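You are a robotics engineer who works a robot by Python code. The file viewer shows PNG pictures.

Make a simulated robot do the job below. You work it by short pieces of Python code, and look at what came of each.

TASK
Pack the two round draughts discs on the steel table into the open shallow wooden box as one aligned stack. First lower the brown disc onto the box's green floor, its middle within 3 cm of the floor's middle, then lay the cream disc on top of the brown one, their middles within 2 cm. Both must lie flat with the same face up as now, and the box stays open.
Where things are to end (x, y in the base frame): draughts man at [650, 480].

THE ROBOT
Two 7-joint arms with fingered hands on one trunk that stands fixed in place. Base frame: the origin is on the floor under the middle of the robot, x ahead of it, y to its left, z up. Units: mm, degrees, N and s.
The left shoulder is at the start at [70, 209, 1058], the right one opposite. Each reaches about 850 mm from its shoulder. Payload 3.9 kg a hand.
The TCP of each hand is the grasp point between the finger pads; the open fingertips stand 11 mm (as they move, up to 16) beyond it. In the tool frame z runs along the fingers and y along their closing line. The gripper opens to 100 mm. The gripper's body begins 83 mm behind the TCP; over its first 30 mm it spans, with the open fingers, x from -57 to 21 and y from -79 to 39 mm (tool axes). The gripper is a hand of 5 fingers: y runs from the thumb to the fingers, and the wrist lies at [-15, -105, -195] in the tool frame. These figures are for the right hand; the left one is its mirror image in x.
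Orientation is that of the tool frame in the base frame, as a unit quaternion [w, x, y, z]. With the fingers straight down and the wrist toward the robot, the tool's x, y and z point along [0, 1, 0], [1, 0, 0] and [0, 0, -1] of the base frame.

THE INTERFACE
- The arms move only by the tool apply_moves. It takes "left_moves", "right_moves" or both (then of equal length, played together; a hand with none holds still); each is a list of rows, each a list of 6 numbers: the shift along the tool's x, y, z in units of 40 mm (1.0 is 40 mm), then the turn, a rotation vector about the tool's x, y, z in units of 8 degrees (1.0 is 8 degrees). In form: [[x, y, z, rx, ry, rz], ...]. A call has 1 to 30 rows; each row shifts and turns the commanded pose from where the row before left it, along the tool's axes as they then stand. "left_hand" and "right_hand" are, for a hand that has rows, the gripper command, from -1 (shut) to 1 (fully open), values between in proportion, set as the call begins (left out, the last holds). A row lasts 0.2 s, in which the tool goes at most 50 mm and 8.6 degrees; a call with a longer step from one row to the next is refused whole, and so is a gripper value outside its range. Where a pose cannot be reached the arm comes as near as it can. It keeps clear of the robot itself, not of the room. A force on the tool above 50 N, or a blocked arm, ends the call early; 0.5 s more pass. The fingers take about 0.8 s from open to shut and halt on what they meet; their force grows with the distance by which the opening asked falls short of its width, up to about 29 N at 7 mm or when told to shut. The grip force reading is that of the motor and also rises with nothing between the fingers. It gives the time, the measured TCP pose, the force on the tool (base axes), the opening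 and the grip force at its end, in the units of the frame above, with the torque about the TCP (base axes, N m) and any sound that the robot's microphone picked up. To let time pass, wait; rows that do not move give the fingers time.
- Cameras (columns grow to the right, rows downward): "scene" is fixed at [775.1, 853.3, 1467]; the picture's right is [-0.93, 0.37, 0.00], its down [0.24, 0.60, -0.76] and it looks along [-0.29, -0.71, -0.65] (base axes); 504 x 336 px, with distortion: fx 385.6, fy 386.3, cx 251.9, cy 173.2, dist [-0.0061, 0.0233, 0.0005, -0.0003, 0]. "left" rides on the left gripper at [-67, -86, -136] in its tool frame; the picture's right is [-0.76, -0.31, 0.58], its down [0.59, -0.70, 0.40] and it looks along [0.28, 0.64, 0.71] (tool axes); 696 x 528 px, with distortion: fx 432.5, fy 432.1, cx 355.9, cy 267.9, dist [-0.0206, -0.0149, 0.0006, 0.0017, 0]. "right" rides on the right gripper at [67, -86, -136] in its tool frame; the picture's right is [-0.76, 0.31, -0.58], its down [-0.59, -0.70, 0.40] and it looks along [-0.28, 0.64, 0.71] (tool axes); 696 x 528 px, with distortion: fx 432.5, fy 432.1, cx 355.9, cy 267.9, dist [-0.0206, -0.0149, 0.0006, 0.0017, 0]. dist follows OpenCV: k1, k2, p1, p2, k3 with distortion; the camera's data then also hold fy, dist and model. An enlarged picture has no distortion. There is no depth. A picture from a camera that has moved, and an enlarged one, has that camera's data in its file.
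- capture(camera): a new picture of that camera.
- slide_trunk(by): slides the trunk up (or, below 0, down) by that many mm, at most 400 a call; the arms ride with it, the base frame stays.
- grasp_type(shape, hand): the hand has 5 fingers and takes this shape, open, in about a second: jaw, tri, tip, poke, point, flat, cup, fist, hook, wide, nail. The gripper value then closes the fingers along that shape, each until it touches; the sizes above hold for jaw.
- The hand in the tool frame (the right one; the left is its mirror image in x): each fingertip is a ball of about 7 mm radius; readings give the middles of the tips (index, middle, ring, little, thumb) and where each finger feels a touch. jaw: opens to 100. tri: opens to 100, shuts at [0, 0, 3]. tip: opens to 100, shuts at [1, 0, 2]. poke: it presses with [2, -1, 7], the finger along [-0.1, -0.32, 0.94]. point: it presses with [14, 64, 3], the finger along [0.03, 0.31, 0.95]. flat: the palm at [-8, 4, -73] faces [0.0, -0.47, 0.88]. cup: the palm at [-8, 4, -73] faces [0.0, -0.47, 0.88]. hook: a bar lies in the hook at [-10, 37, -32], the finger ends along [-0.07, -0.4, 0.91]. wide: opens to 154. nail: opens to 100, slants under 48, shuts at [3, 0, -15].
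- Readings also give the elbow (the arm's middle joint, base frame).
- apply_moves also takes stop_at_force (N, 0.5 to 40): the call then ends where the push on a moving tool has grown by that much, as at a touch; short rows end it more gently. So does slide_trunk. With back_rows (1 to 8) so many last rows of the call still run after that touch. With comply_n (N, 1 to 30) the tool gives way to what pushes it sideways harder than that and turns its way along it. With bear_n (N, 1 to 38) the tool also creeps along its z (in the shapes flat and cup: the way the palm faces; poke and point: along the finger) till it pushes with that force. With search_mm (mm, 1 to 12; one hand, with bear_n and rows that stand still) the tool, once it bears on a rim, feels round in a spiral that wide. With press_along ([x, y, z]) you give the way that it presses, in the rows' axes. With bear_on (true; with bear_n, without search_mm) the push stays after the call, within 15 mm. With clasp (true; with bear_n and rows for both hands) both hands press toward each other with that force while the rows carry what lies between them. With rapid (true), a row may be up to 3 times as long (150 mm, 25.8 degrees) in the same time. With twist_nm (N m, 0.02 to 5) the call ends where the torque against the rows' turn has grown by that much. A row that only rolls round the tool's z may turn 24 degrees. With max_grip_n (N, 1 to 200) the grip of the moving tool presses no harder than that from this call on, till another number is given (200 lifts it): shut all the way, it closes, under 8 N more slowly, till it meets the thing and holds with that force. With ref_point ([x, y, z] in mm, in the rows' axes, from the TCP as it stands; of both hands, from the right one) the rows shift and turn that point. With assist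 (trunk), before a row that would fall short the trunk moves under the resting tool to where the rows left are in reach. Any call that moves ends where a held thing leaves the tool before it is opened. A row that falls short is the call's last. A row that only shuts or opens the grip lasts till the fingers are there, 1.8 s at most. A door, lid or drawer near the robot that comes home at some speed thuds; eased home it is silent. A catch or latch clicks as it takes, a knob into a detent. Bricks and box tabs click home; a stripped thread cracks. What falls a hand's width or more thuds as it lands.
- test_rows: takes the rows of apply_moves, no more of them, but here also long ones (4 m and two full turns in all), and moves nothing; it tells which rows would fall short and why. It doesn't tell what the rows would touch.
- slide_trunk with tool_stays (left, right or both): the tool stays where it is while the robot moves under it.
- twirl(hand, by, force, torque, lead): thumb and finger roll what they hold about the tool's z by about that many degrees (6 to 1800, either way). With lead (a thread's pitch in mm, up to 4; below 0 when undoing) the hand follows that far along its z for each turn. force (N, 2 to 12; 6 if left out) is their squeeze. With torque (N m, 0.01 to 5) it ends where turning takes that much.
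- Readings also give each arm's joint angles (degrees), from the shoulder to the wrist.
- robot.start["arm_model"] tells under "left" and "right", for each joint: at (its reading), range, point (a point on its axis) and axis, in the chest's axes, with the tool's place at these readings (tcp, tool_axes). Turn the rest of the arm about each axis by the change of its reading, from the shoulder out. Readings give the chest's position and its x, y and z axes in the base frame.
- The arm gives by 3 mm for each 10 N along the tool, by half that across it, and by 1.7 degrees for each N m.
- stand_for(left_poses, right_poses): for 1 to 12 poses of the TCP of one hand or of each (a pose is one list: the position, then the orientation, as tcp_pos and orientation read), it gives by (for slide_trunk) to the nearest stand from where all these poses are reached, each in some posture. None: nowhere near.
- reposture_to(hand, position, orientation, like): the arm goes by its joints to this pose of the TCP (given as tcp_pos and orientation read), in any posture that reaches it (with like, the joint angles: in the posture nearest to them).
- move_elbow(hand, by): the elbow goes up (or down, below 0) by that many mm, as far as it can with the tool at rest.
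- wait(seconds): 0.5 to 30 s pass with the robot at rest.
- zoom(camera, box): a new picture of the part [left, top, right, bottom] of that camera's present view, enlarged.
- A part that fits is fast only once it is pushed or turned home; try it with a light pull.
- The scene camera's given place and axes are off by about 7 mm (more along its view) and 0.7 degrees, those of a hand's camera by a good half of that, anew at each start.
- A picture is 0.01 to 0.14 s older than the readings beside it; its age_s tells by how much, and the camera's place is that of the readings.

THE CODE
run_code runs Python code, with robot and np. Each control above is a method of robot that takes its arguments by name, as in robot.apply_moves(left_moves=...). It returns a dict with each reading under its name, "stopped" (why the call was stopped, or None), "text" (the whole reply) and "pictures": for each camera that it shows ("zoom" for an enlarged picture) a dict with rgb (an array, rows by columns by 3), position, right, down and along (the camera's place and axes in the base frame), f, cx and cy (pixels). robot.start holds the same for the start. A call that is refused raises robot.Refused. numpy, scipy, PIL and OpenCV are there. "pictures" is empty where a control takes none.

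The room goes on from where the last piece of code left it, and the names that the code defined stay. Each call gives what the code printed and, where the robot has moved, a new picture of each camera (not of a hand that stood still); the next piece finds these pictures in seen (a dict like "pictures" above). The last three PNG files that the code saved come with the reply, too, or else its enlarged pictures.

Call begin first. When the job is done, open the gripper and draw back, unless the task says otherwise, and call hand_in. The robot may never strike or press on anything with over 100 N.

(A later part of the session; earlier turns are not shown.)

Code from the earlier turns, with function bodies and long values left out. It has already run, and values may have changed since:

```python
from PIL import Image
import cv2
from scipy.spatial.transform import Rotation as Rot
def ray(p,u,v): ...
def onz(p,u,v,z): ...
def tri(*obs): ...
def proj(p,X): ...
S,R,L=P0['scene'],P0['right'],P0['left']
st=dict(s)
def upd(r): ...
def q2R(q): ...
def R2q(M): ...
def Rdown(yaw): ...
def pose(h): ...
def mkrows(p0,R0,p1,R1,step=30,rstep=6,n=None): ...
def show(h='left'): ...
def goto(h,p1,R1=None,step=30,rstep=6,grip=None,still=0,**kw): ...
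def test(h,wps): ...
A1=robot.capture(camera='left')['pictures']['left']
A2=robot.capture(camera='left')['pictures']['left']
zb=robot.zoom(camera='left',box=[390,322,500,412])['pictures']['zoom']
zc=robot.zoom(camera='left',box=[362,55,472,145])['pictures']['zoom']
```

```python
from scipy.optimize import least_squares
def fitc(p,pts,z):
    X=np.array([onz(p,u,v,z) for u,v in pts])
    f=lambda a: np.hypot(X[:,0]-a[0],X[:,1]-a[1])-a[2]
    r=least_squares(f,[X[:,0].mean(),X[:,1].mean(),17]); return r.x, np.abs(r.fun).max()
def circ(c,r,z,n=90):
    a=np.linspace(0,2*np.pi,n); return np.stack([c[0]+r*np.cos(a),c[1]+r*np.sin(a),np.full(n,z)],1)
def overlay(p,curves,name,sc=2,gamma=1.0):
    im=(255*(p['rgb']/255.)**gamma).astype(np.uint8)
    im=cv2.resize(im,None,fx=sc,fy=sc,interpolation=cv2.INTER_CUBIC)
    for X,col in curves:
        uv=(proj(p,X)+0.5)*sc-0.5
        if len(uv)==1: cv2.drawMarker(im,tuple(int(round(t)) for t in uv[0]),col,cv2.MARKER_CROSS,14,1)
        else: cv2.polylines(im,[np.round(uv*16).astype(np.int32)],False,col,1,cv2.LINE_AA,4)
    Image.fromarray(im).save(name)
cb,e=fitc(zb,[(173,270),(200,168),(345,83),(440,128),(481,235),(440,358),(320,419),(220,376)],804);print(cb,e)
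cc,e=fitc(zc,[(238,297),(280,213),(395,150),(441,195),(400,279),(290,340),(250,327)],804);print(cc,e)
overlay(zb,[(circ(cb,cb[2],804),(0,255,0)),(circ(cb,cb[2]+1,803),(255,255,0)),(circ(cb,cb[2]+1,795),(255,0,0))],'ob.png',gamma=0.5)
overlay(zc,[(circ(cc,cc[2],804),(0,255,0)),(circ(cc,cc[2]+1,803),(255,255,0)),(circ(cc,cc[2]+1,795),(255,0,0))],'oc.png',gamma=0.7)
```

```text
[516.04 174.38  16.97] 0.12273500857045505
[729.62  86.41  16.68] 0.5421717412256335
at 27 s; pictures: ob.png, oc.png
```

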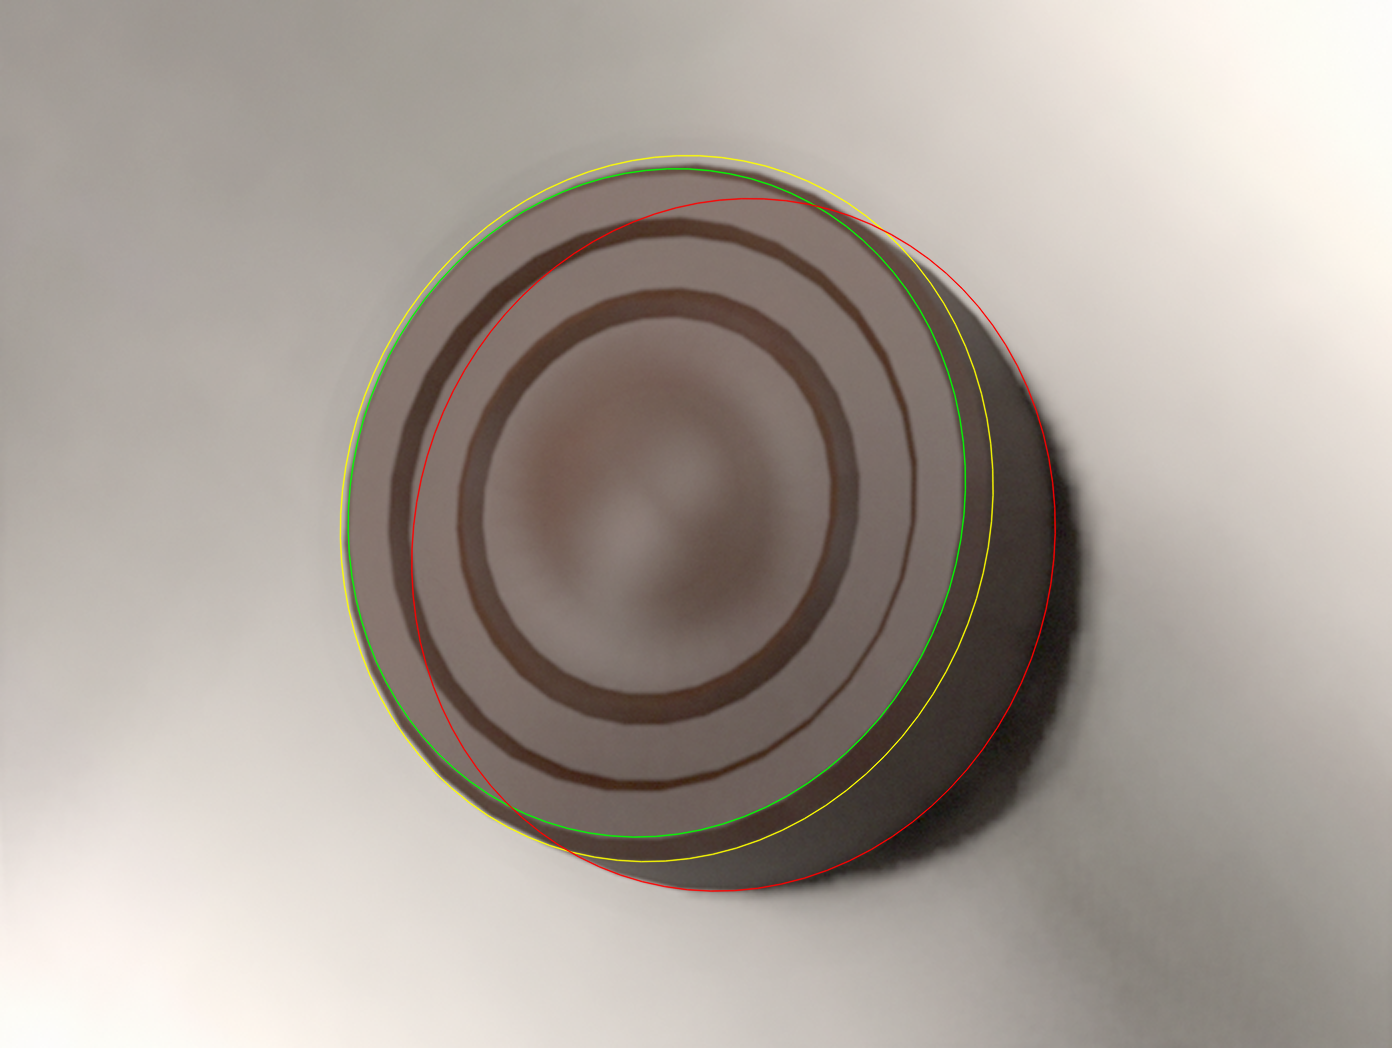

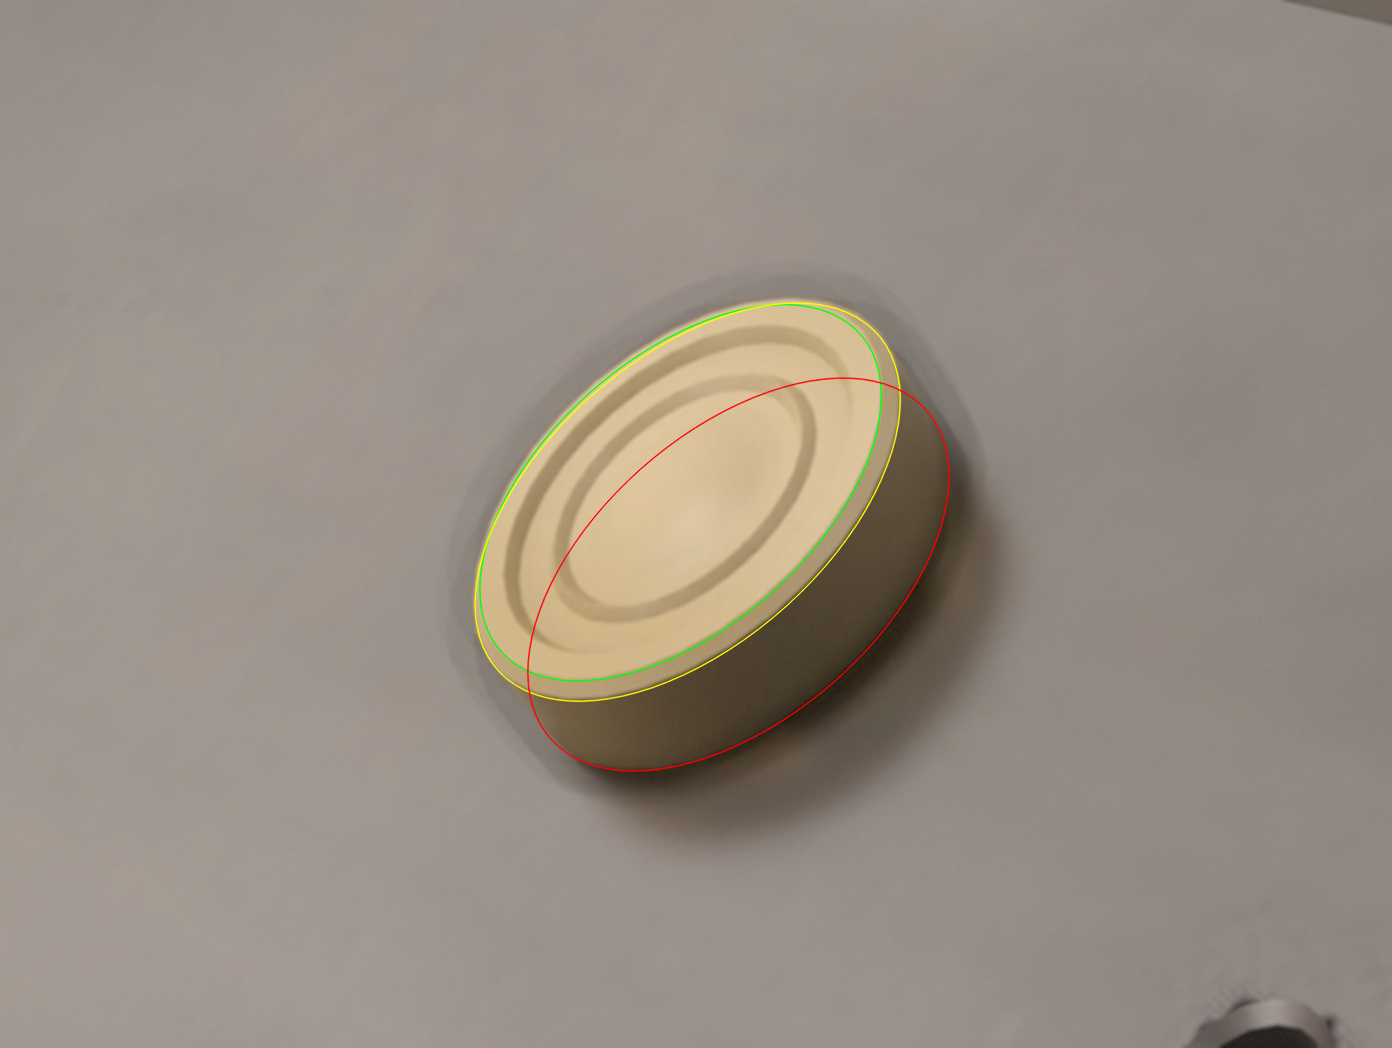

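```python
def zoomat(X,half=55,cam='left'):
    p=robot.capture(camera=cam)['pictures'][cam]
    u,v=proj(p,X)[0]
    H,W=p['rgb'].shape[:2]
    hh=half*H/W
    u=np.clip(u,half,W-half);v=np.clip(v,hh,H-hh)
    z=robot.zoom(camera=cam,box=[int(u-half),int(v-hh),int(u+half),int(v+hh)])['pictures']['zoom']
    return p,z
PA2=pose('left')
print('edge',onz(A2,696,205,793),onz(A2,403,527,793))
goto('left',[505,174,880],Rdown(-35),still=4)
A3,zb3=zoomat([516,174,802],66);PA3=pose('left')
goto('left',[505,174,880],Rdown(30),still=4)
A4,zb4=zoomat([516,174,802],66);PA4=pose('left')
goto('left',[514,174,850],Rdown(0),still=4)
A5,zb5=zoomat([516,174,802],80);PA5=pose('left')
for z,n in((zb3,'a'),(zb4,'b'),(zb5,'c')): overlay(z,[(circ(cb,17,804),(0,255,0))],n+'.png',sc=1,gamma=0.6)
```

```text
edge [517.4   17.81 793.  ] [452.45 239.95 793.  ]
t=29.1 stop=None left pos [506.2 173.1 881.1] yaw -34.6 z [-0.   -0.01 -1.  ] F [0.2, -0.7, -0.4] w 64.6 g 0.1 elbow [180.1, 475.4, 1092.8]
t=32.2 stop=None left pos [505.2 173.9 880.2] yaw 29.5 z [ 0.01  0.01 -1.  ] F [0.0, 0.0, 0.0] w 64.6 g 0.0 elbow [246.0, 422.2, 1143.5]
t=34.1 stop=None left pos [514.5 173.6 849.4] yaw 0.2 z [ 0. -0. -1.] F [-0.2, -0.1, 0.2] w 64.6 g 0.0 elbow [209.9, 455.8, 1104.2]
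at 34 s; pictures: scene, left, a.png, b.png, c.png
```

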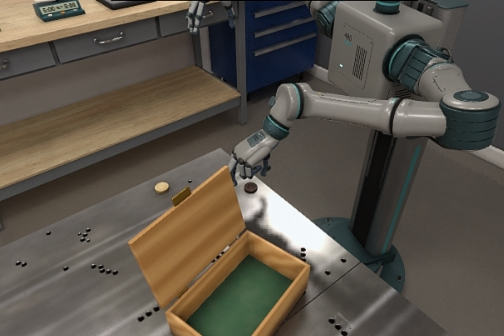

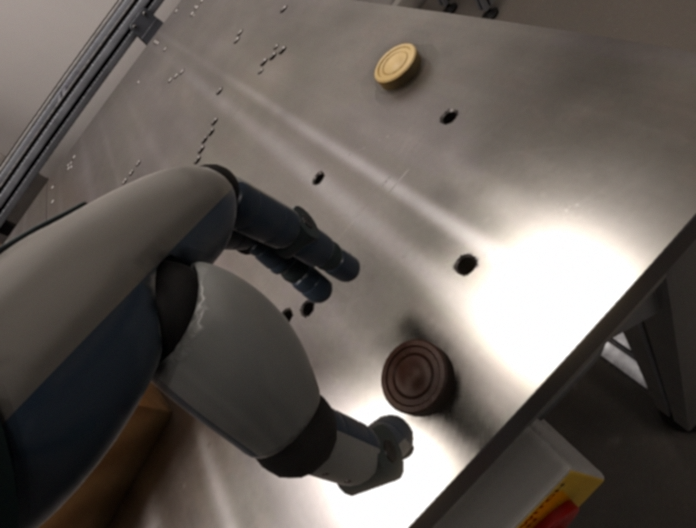

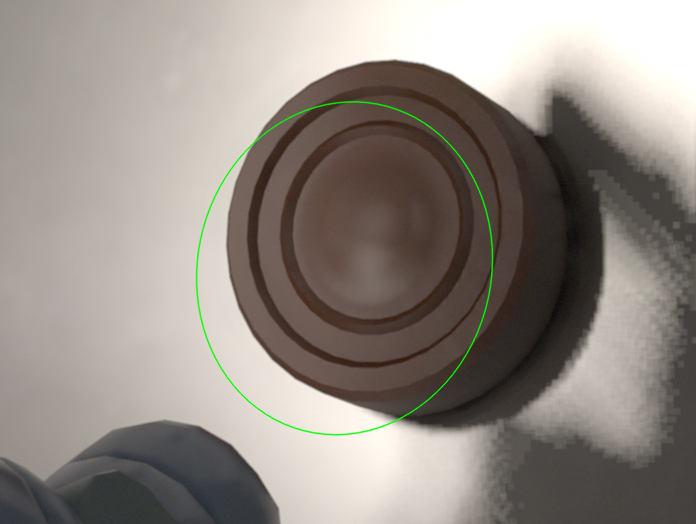

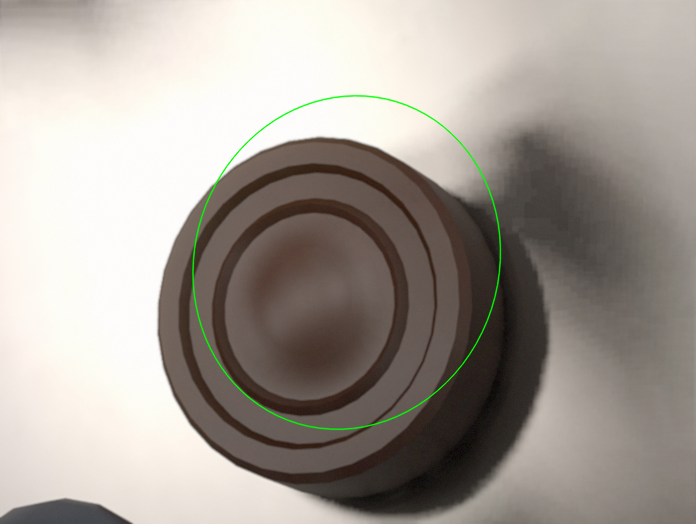

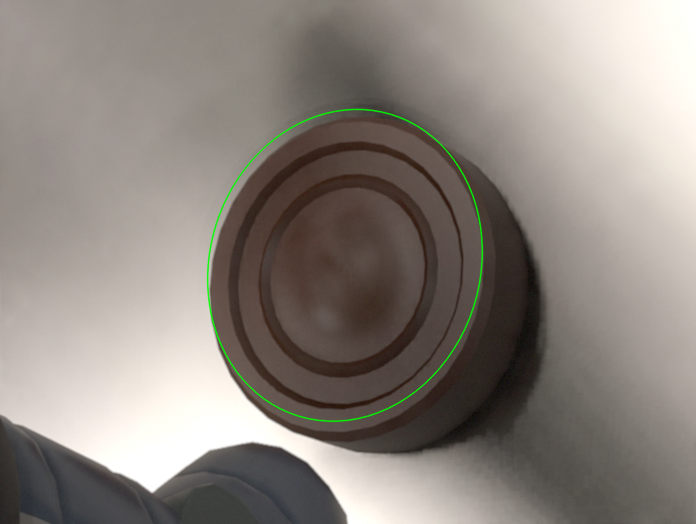

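```python
Image.fromarray(A3['rgb']).save('A3.png');Image.fromarray(A4['rgb']).save('A4.png')
def blob(p,u,v,r=12):
    g=p['rgb'].astype(float).mean(2)
    u0,v0=int(round(u)),int(round(v))
    if u0-r<0 or v0-r<0 or u0+r>=g.shape[1] or v0+r>=g.shape[0]: return None
    w=g[v0-r:v0+r+1,u0-r:u0+r+1]
    th=(np.median(w)+w.min())/2
    from scipy import ndimage as ni
    lab,n=ni.label(w<th); k=lab.flat[w.argmin()]
    yy,xx=np.nonzero(lab==k); return (round(u0-r+xx.mean(),2),round(v0-r+yy.mean(),2))
H={'A':[556,126,793],'B':[652,84,793],'C':[695,181,793]}
for n,p in dict(A1=A1,A2=A2,A3=A3,A4=A4,A5=A5).items():
    print(n,{k:(proj(p,X)[0].round(),blob(p,*proj(p,X)[0],r=18)) for k,X in H.items()})
```

```text
A1 {'A': (array([550., 234.]), (np.float64(550.02), np.float64(235.94))), 'B': (array([529., 143.]), (np.float64(528.03), np.float64(142.78))), 'C': (array([429., 182.]), (np.float64(428.33), np.float64(182.26)))}
A2 {'A': (array([483., 275.]), (np.float64(481.95), np.float64(274.49))), 'B': (array([466., 151.]), (np.float64(464.92), np.float64(148.06))), 'C': (array([351., 199.]), (np.float64(349.05), np.float64(197.02)))}
A3 {'A': (array([415., 291.]), (np.float64(419.59), np.float64(284.85))), 'B': (array([345., 211.]), (np.float64(346.83), np.float64(205.8))), 'C': (array([258., 303.]), (np.float64(255.71), np.float64(316.14)))}
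A4 {'A': (array([539., 294.]), (np.float64(530.93), np.float64(302.49))), 'B': (array([604., 128.]), (np.float64(596.39), np.float64(132.35))), 'C': (array([448., 129.]), (np.float64(441.09), np.float64(133.77)))}
A5 {'A': (array([466., 262.]), (np.float64(465.24), np.float64(264.21))), 'B': (array([450., 118.]), (np.float64(448.66), np.float64(117.15))), 'C': (array([320., 178.]), (np.float64(318.27), np.float64(178.28)))}
at 34 s; pictures: A3.png, A4.png
```

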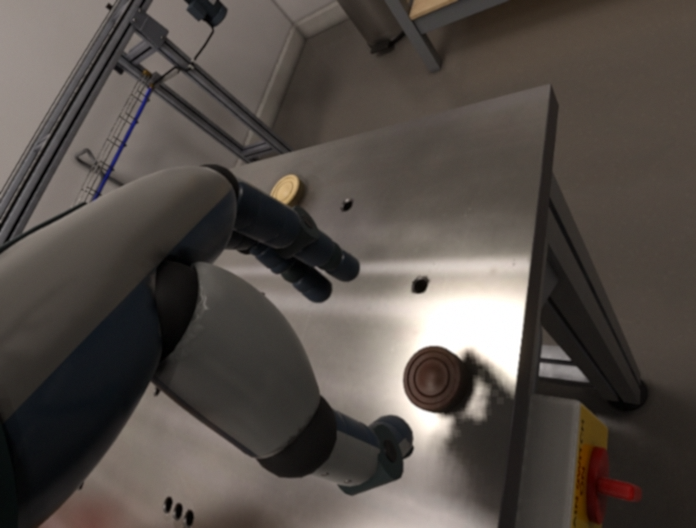

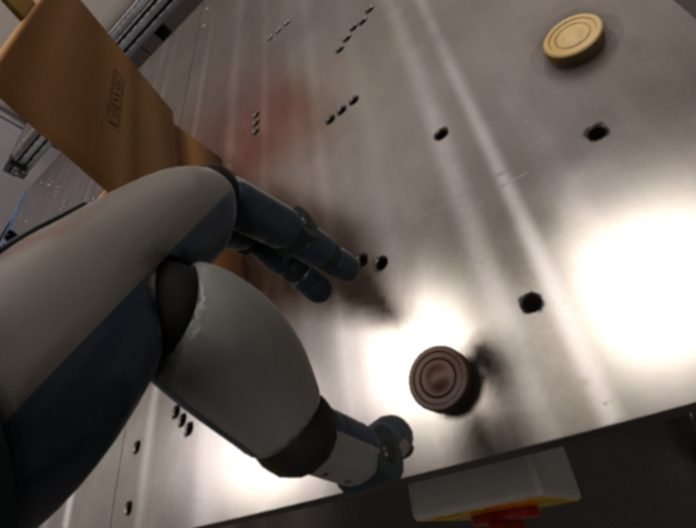

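```python
def camR(p): return np.stack([p['right'],p['down'],p['along']],1)
def corr(p,x):
    q=dict(p); M=camR(p)
    q['position']=np.array(p['position'])+M@x[:3]
    M2=M@Rot.from_rotvec(np.radians(x[3:6])).as_matrix()
    q['right'],q['down'],q['along']=M2[:,0],M2[:,1],M2[:,2]
    return q
obs=[('A',A1,550.0,235.9),('A',A2,482,274.5),('A',A3,419.6,284.9),('A',A4,530.9,302.5),('A',A5,465.2,264.2),
('B',A1,528,142.8),('B',A2,464.9,148),('B',A3,346.8,205.3),('B',A4,596.4,132.3),('B',A5,448.7,117.1),
('C',A1,428.3,182.3),('C',A2,349,197),('C',A4,441.1,133.8),('C',A5,318.3,178.3),
('cr',A1,483.5,102),('cr',A2,416.5,97),('cr',A4,573,37),('cr',A5,395.5,62.5),('br',A1,525.5,300)]
rims=[(zb,[(173,270),(200,168),(345,83),(440,128),(481,235),(440,358),(320,419),(220,376)]),
(zb3,[(228,240),(385,62),(523,205),(365,391),(270,117),(262,340)]),
(zb4,[(159,320),(325,141),(458,292),(300,473),(200,197),(185,410)]),
(zb5,[(210,290),(360,120),(483,260),(335,431)])]
names=['A','B','C','cr','br']
def unpack(a):
    zt=a[6]; P={'A':[a[7],a[8],zt-0.7],'B':[a[9],a[10],zt-0.7],'C':[a[11],a[12],zt-0.7],'cr':[a[13],a[14],zt+10],'br':[a[15],a[16],zt+10]}
    return P
def res(a):
    P=unpack(a);out=[]
    for n,p,u,v in obs: out+=list((proj(corr(p,a),P[n])[0]-[u,v])/1.0)
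    for p,pts in rims:
        q=corr(p,a)
        for u,v in pts:
            X=onz(q,u,v,P['br'][2]); out.append((np.hypot(X[0]-P['br'][0],X[1]-P['br'][1])-a[17])/0.6)
    out+=list(a[:3]/3.5)+list(a[3:6]/0.35)
    return np.array(out)
a0=np.array([0]*6+[794,556,126,652,84,695,181,727,86,516,174,17.])
r=least_squares(res,a0);print(r.x, np.sqrt((r.fun**2).mean()));print(r.fun)
print('sd',np.sqrt(np.diag(np.linalg.inv(r.jac.T@r.jac))))
CX=r.x[:6].copy();PT=unpack(r.x)
# check with fingertips
p,M=PA5
tips=np.array(st['left_fingertips']);print(tips)
def ball(p,X,rad):
    o=np.array(p['position']);d=X-o;d/=np.linalg.norm(d);e1=np.cross(d,[0,0,1]);e1/=np.linalg.norm(e1);e2=np.cross(d,e1)
    a=np.linspace(0,2*np.pi,40);return X+rad*(np.outer(np.cos(a),e1)+np.outer(np.sin(a),e2))
q=corr(A5,CX)
overlay(q,[(ball(q,p+M@t,7.3),(0,255,0)) for t in tips[[0,1,4]]],'t1.png',gamma=0.6)
overlay(A5,[(ball(A5,p+M@t,7.3),(255,0,0)) for t in tips[[0,1,4]]],'t0.png',gamma=0.6)
```

```text
[  4.67   3.9   -4.83  -0.29   0.13  -0.47 793.63 546.41 123.89 644.44  82.27 685.73 180.22 716.76  85.43 506.05 171.23  16.75] 0.8290085542418838
[ 0.02 -0.53  0.66  1.87 -0.71 -0.41 -0.18 -0.95  0.38  0.12  0.06 -0.78  0.19  1.69 -0.92 -0.69 -0.04  0.    0.23 -0.25 -0.05 -0.6   0.37  1.46
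 -0.11 -0.32 -0.08 -0.58  0.64  0.    0.21  1.85 -0.17 -1.01 -0.08 -0.5  -1.54 -1.42  0.8   1.37  1.89  0.88 -0.6  -1.31 -1.17 -0.73 -0.65 -0.53
  0.44  0.85 -0.68  0.19 -0.36 -0.93 -0.07  0.93 -0.59  0.48  0.1  -0.1  -0.33  0.13  1.33  1.11 -1.38 -0.84  0.36 -1.33]
sd [2.33 1.61 2.63 0.2  0.16 0.25 3.94 0.66 0.64 1.5  1.   1.73 1.11 2.2  1.24 0.35 0.41 0.2 ]
[[ -8.6  38.8   4.2]
 [  9.1  38.7   3.2]
 [ 24.8 -16.4 -40.3]
 [ 32.7 -14.9 -49.1]
 [  0.6 -39.6   3.3]]
at 34 s; pictures: t1.png, t0.png
```

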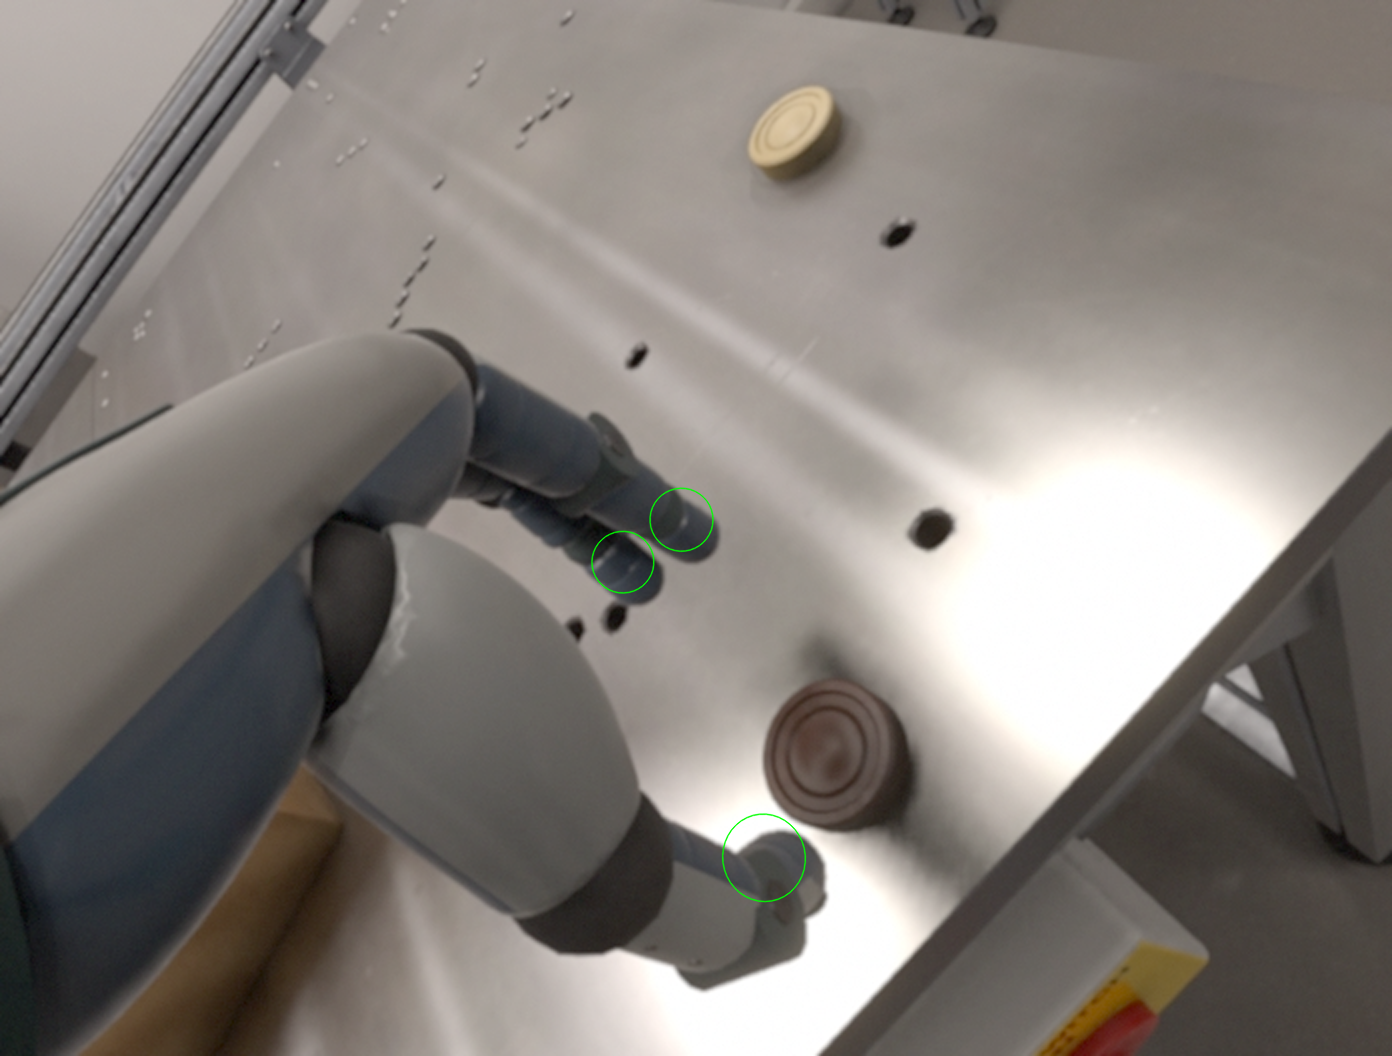

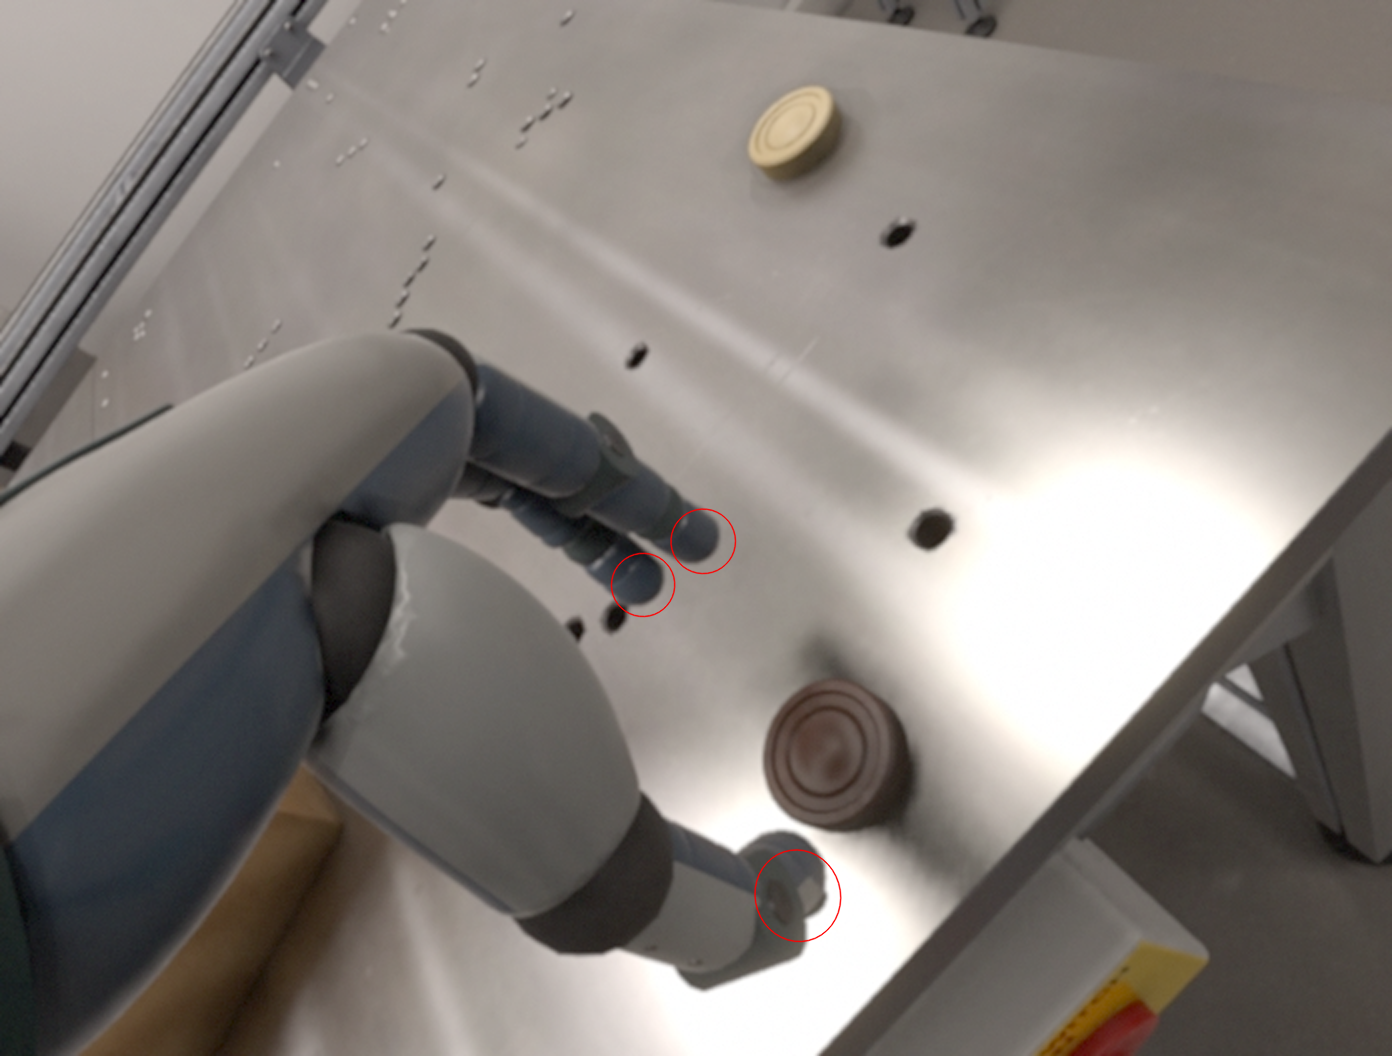

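```python
tipobs=[(np.array([-8.2,38.7,3.7]),(345.8,267.3)),(np.array([8.8,38.7,3.7]),(317.8,288.3)),(np.array([0.2,-39.8,3.1]),(391.3,436.8))]
def res2(a):
    out=list(res(a));q=corr(A5,a)
    for t,uv in tipobs: out+=list((proj(q,PA5[0]+PA5[1]@t)[0]-uv)/2.0)
    return np.array(out)
r=least_squares(res2,r.x);print(r.x, np.sqrt((r.fun**2).mean()));print(r.fun[-12:])
CX=r.x[:6].copy();PT=unpack(r.x);print(PT)
upd(robot.apply_moves(left_moves=[[0]*6]*2,left_hand=0.05))
goto('left',[506,171.3,825],Rdown(0),step=15,still=3)
print(st['left_fingertips'])
```

```text
[  1.28   1.1   -7.66  -0.25   0.19  -0.25 800.38 546.28 123.73 643.25  82.13 684.64 179.16 714.78  85.06 506.41 170.81  16.62] 0.8842173367526094
[ 0.36  0.31 -2.19 -0.71  0.54 -0.73  0.08 -0.62  0.76 -0.78 -0.02 -1.87]
{'A': [np.float64(546.2842068257864), np.float64(123.72745068077303), np.float64(799.6787792755437)], 'B': [np.float64(643.2459280456651), np.float64(82.13401233636185), np.float64(799.6787792755437)], 'C': [np.float64(684.6407867067448), np.float64(179.1600394251084), np.float64(799.6787792755437)], 'cr': [np.float64(714.7796975851028), np.float64(85.05640414178659), np.float64(810.3787792755437)], 'br': [np.float64(506.4147025482604), np.float64(170.80719357361815), np.float64(810.3787792755437)]}
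t=36.5 stop=None left pos [505.1 172.1 823.5] yaw 0.3 z [-0.01  0.   -1.  ] F [-0.4, 0.1, -0.3] w 53.7 g 0.0 elbow [214.7, 456.9, 1098.3]
[[-9.8, 32.9, 4.3], [9.4, 33.4, 4.0], [24.1, -17.0, -41.5], [33.7, -15.7, -48.1], [0.3, -34.5, 3.1]]
at 37 s; pictures: scene, left
```

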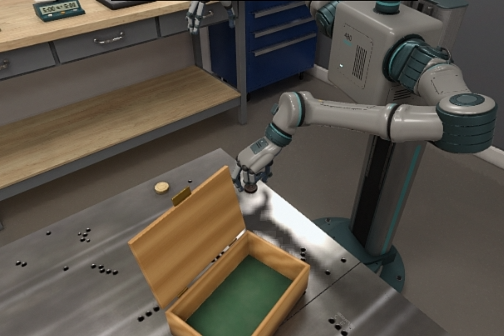

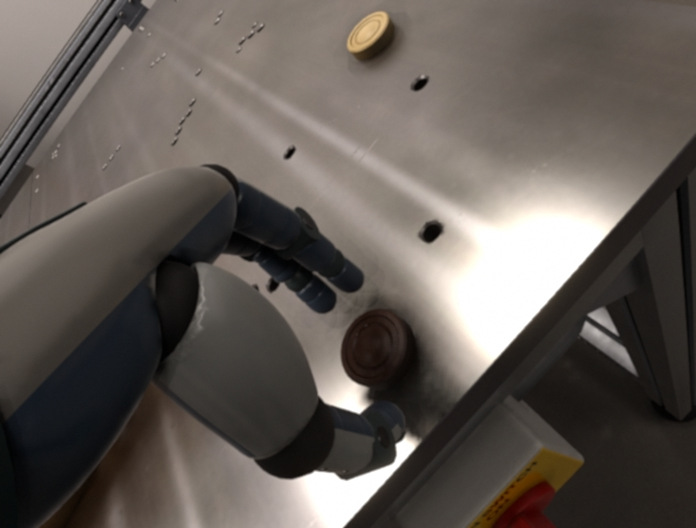

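```python
def rel(h,d,n=1,still=0,grip=None,**kw):
    p0,R0=pose(h)
    rows=mkrows(p0,R0,p0+np.array(d,float),R0,n=n)+[[0]*6]*still
    a={h+'_moves':rows}
    if grip is not None: a[h+'_hand']=grip
    r=upd(robot.apply_moves(**a,**kw)); show(h); return r
goto('left',[505.7,170.8,820],Rdown(0),step=15,still=3)
r=rel('left',[0,0,-16],n=16,stop_at_force=2.0)
print(r['text'])
```

```text
t=37.5 stop=None left pos [505.6 171.  820.2] yaw -0.2 z [-0. -0. -1.] F [-0.6, 0.3, 0.2] w 53.7 g 0.0 elbow [210.8, 456.1, 1093.0]
t=40.4 stop=stopped in row 12 (left hand): the force on the tool changed by as much as was asked; the commanded pose now lies on the row's line, as far along as the tool got left pos [505.1 170.7 812.5] yaw -0.2 z [-0. -0. -1.] F [-0.8, 0.2, 1.8] w 52.3 g 0.0 elbow [212.9, 455.8, 1091.8]
time: 40.4
left_tcp_pos: [505.1, 170.7, 812.5]
left_orientation: [0.0, 0.708, 0.706, -0.002]
left_contact_force: [-0.8, 0.2, 1.8]
left_moment: [0.01, 0.07, 0.01]
left_gripper_width: 52.3
left_grasp_force: 0.0
left_shape: tri
left_fingertips: [[-9.8, 32.9, 4.3], [9.4, 33.4, 4.0], [24.1, -17.0, -41.5], [33.7, -15.7, -48.1], [0.3, -34.5, 3.1]]
left_touch: [-, -, -, -, [-3.6, -37.0, 13.5]]
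left_joint angles: [109.4, 64.1, 60.7, 127.1, -107.2, -71.7, 94.7]
left_elbow: [212.9, 455.8, 1091.8]
right_tcp_pos: [479.0, -169.7, 1098.5]
right_orientation: [0.002, 0.656, 0.755, 0.001]
right_contact_force: [0.1, -0.3, -0.8]
right_moment: [-0.04, -0.02, 0.01]
right_gripper_width: 99.8
right_grasp_force: 0.0
right_shape: jaw
right_fingertips: [[6.9, 54.9, -0.2], [-11.5, 56.3, 3.6], [-27.3, 56.5, -0.1], [-42.8, 53.5, -21.0], [-0.2, -58.3, 2.6]]
right_joint angles: [154.6, 58.4, 59.6, 114.9, 77.3, 89.1, -161.8]
right_elbow: [159.6, -440.5, 1203.3]
left joints allow a turn about the tool's z of: [300.0, -120.0]
trunk travel left (down, up): [-697.0, 143.0]
chest position: [0.6, 0.9, 1055.4]
chest axes: [[1.0, 0.0, 0.0003], [0.0, 1.0, 0.0001], [-0.0003, -0.0001, 1.0]]
stopped in row 12 (left hand): the force on the tool changed by as much as was asked; the commanded pose now lies on the row's line, as far along as the tool got
at 40 s; pictures: scene, left
```

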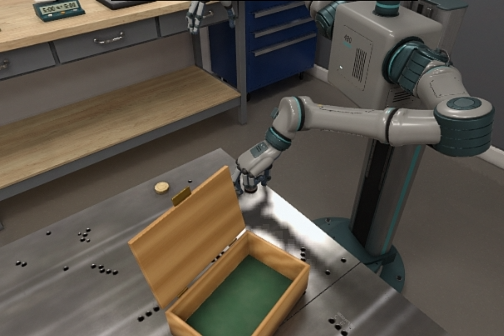

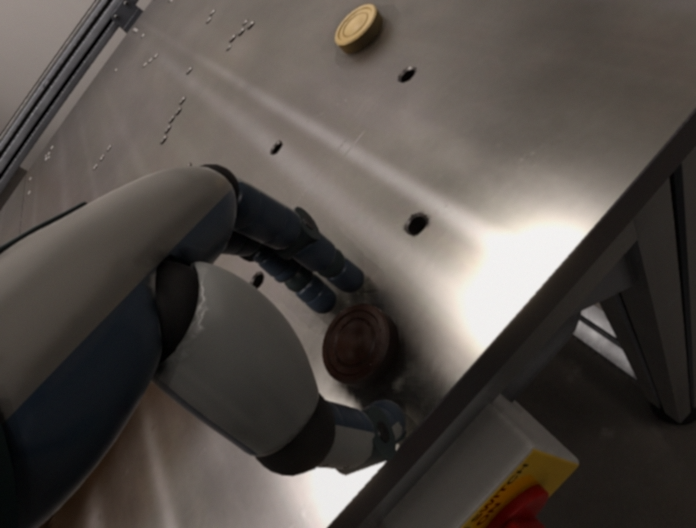

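```python
r=upd(robot.apply_moves(left_moves=[[0,0,-0.2/40,0.6/8,0,0],[0,0,0,0.6/8,0,0],[0]*6,[0]*6,[0]*6],ref_point=[0,-35,12]));show()
print(r.get('left_touch'),r['left_fingertips'])
r=upd(robot.apply_moves(left_moves=[[0]*6]*8,left_hand=-1,max_grip_n=5));show()
print(r.get('left_touch'),r['left_fingertips'])
p,z=zoomat([506,171,808],90)
```

```text
t=41.7 stop=None left pos [507.4 170.6 811.1] yaw -0.2 z [-0.02 -0.   -1.  ] F [-0.3, 1.4, 2.1] w 52.3 g 0.1 elbow [221.0, 454.4, 1091.9]
[None, [13.4, 35.2, 11.4], None, None, None] [[-9.8, 32.9, 4.3], [8.6, 32.9, 2.1], [24.1, -17.0, -41.5], [33.7, -15.7, -48.1], [0.1, -35.2, 2.0]]
t=43.8 stop=None left pos [507.  169.8 812.3] yaw -0.2 z [-0.02 -0.   -1.  ] F [1.1, 0.1, 1.6] w 25.0 g 5.4 elbow [216.4, 452.8, 1092.3]
[[-6.6, 13.2, 3.7], [9.1, 16.4, 7.2], None, None, [0.0, -20.2, 3.3]] [[-8.5, 17.5, 4.3], [9.0, 18.8, 3.9], [23.7, -19.1, -48.0], [32.0, -17.8, -57.3], [-0.1, -25.2, 2.8]]
at 44 s; pictures: scene, left, 062_zoom.png
```

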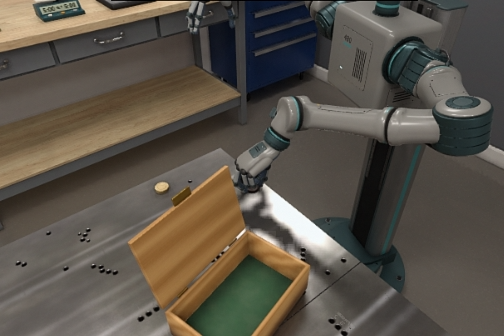

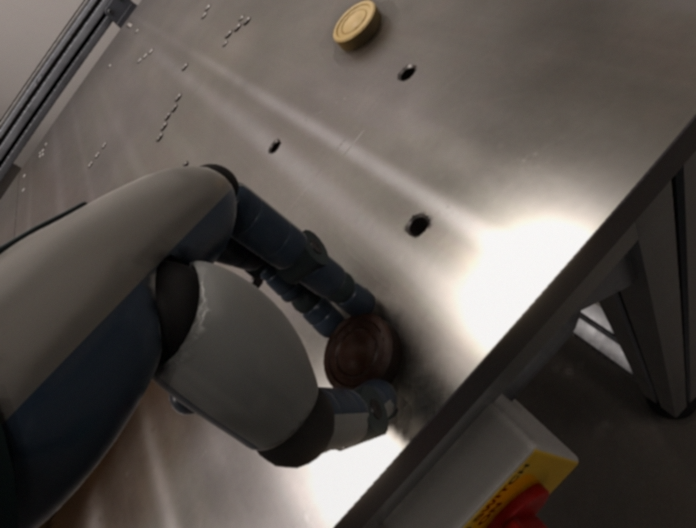

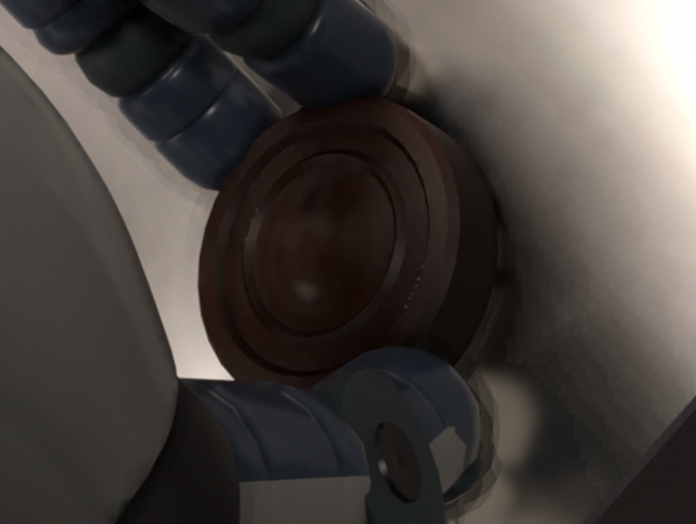

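```python
Pg=pose('left');zg=z
r=rel('left',[0,0,12],n=4,still=3)
print(r.get('left_touch'),r['left_fingertips'])
z=robot.zoom(camera='left',box=[270,282,450,418])['pictures']['zoom']
print(zg['cx'],zg['cy'],z['cx'],z['cy'])
Image.fromarray(np.hstack([(255*(t['rgb']/255.)**0.6).astype(np.uint8) for t in (zg,z)])).save('cmp.png')
```

```text
t=45.4 stop=None left pos [505.2 170.3 823.8] yaw -0.0 z [-0.02 -0.   -1.  ] F [-0.2, 0.2, -0.4] w 24.9 g 5.1 elbow [217.5, 456.8, 1097.2]
[[-6.9, 12.6, 3.5], [6.1, 13.7, 4.1], None, None, [0.0, -21.1, 3.2]] [[-8.5, 17.5, 4.3], [9.0, 18.8, 3.9], [22.9, -19.4, -53.5], [31.4, -17.3, -62.1], [-0.1, -25.2, 2.8]]
321.4 -76.5 332.8 -54.1
at 45 s; pictures: scene, left, cmp.png
```

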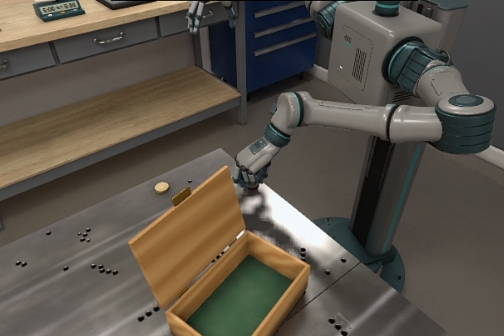

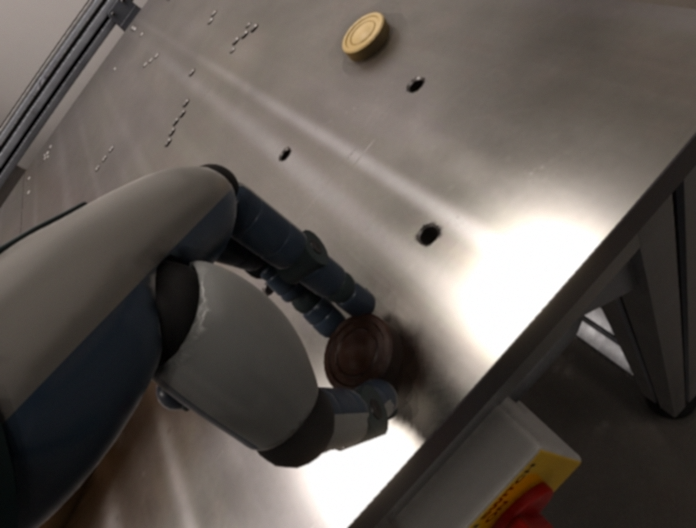

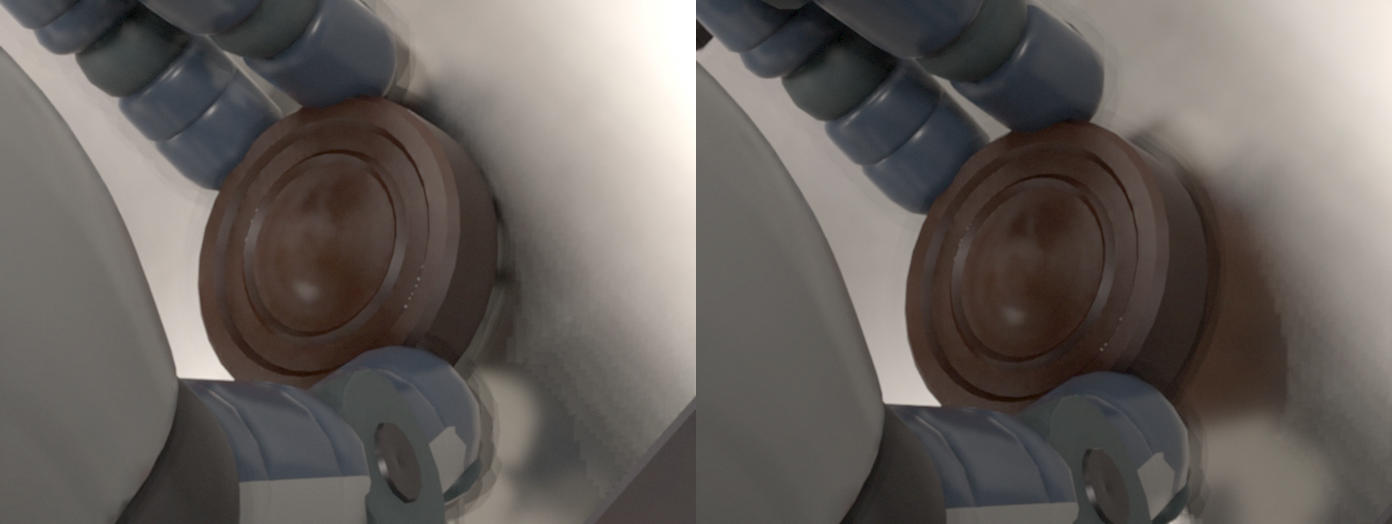

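```python
r=upd(robot.wait(seconds=3));show();print(r.get('left_touch'))
z2=robot.zoom(camera='left',box=[270,282,450,418])['pictures']['zoom']
print('diff',np.abs(z2['rgb'].astype(float)-z['rgb']).mean())
Lc=corr(L,CX)
b=onz(Lc,599,181,800);print('bottom near hinge',b)
for zz in (870,875,880,885): print(zz,[onz(Lc,*uv,zz) for uv in ((581,127),(438,268),(417,53),(326,151))])
print('floor corners',[onz(Lc,*uv,808) for uv in ((447,103),)])
c1=np.array([585,363,878.]);c3=np.array([772,477,878.]);u=(c3-c1)/np.linalg.norm(c3-c1);v=np.array([-u[1],u[0],0])
for ang in (100,105,110,115):
    a=np.radians(ang);w=v*np.cos(a)+np.array([0,0,1])*np.sin(a)
    print(ang,c1+145*w,proj(S,c1+145*w),proj(S,c3+145*w),proj(corr(A4,CX),c1+145*w))
print(proj(S,c1),proj(S,c3))
Image.fromarray(np.hstack([(255*(t['rgb']/255.)**0.6).astype(np.uint8) for t in (z,z2)])).save('cmp.png')
```

```text
t=48.4 stop=None left pos [505.2 170.3 823.7] yaw -0.0 z [-0.02 -0.   -1.  ] F [-0.2, -0.4, -0.6] w 24.9 g 4.7 elbow [217.5, 456.8, 1097.2]
[[-7.3, 12.4, 3.8], [5.8, 13.9, 4.6], None, None, [0.0, -20.0, 3.0]]
diff 8.73107871954608
bottom near hinge [589.15 357.03 800.  ]
870 [array([592.43, 357.46, 870.  ]), array([512.77, 483.54, 870.  ]), array([784.65, 478.86, 870.  ]), array([708.28, 604.15, 870.  ])]
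875 [array([588.05, 357.61, 875.  ]), array([509.79, 481.46, 875.  ]), array([776.87, 476.86, 875.  ]), array([701.86, 599.95, 875.  ])]
880 [array([583.67, 357.75, 880.  ]), array([506.82, 479.38, 880.  ]), array([769.1 , 474.87, 880.  ]), array([695.43, 595.74, 880.  ])]
885 [array([579.29, 357.9 , 885.  ]), array([503.85, 477.31, 885.  ]), array([761.33, 472.88, 885.  ]), array([689.01, 591.54, 885.  ])]
floor corners [array([760.82, 474.38, 808.  ])]
100 [ 598.11  341.5  1020.8 ] [[236.68 167.99]] [[144.22 244.22]] [[-45.03 108.33]]
105 [ 604.53  330.96 1018.06] [[231.44 166.58]] [[138.95 241.51]] [[-27.78  94.21]]
110 [ 610.81  320.66 1014.26] [[226.46 165.71]] [[134.08 239.42]] [[-8.05 81.69]]
115 [ 616.9   310.68 1009.41] [[221.76 165.36]] [[129.65 237.94]] [[13.86 71.05]]
[[248.21 227.13]] [[169.67 306.11]]
at 48 s; pictures: scene, cmp.png
```

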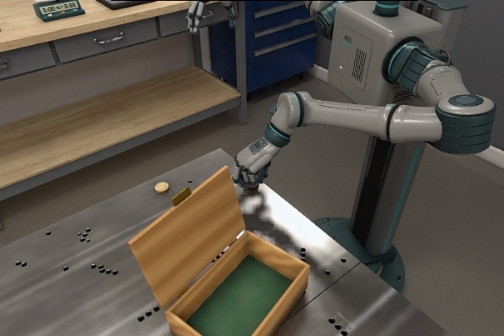

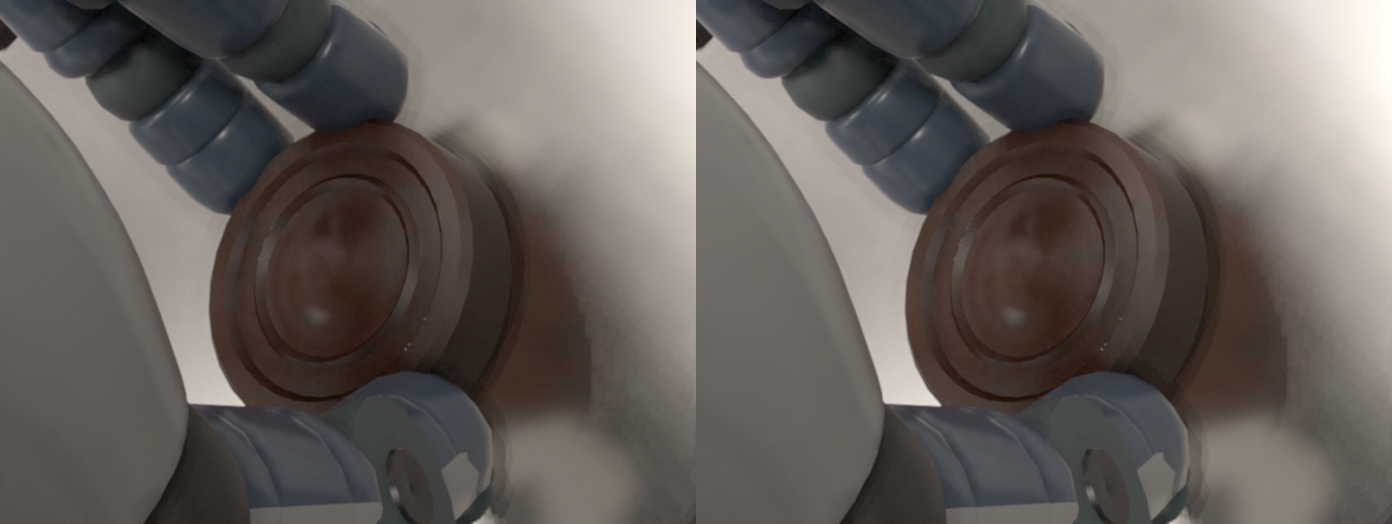

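```python
Rg=Pg[1].copy()
print(Rg)
def Rz(a): return Rot.from_euler('z',a,degrees=True).as_matrix()
def path(h,wps,step=15,rstep=4,still=2,**kw):
    p0,R0=pose(h);rows=[]
    for p1,R1 in wps:
        rows+=mkrows(p0,R0,p1,R1,step,rstep); p0,R0=np.array(p1,float),R1
    rows+=[[0]*6]*still
    for i in range(0,len(rows),30):
        r=upd(robot.apply_moves(**{h+'_moves':rows[i:i+30]},**kw))
        if r['stopped']: break
    show(h);print(r.get(h+'_touch'));return r
test('left',[([500,200,870],Rg),([480,330,900],Rg),([490,440,930],Rg),([560,480,930],Rg),([647,480,930],Rg),([647,480,818],Rg)])
r=path('left',[([503,175,850],Rg),([480,300,880],Rg),([475,400,925],Rg),([500,460,935],Rg)])
```

```text
[[ 0.    1.   -0.02]
 [ 1.   -0.   -0.  ]
 [-0.   -0.02 -1.  ]]
every row is in reach
left fingertips at the last pose, as now bent (base frame): [[667.0, 470.0, 813.0], [668.0, 488.0, 813.0], [631.0, 503.0, 871.0], [634.0, 512.0, 879.0], [624.0, 480.0, 815.0]]
t=50.8 stop=stopped in row 10 (left hand): the held thing left the tool; the commanded pose is now the measured one left pos [486.9 265.4 870.4] yaw -0.0 z [-0.02 -0.   -1.  ] F [0.9, -0.6, -0.2] w 10.0 g 0.1 elbow [122.1, 493.7, 1068.8]
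None
at 51 s; pictures: scene, left
```

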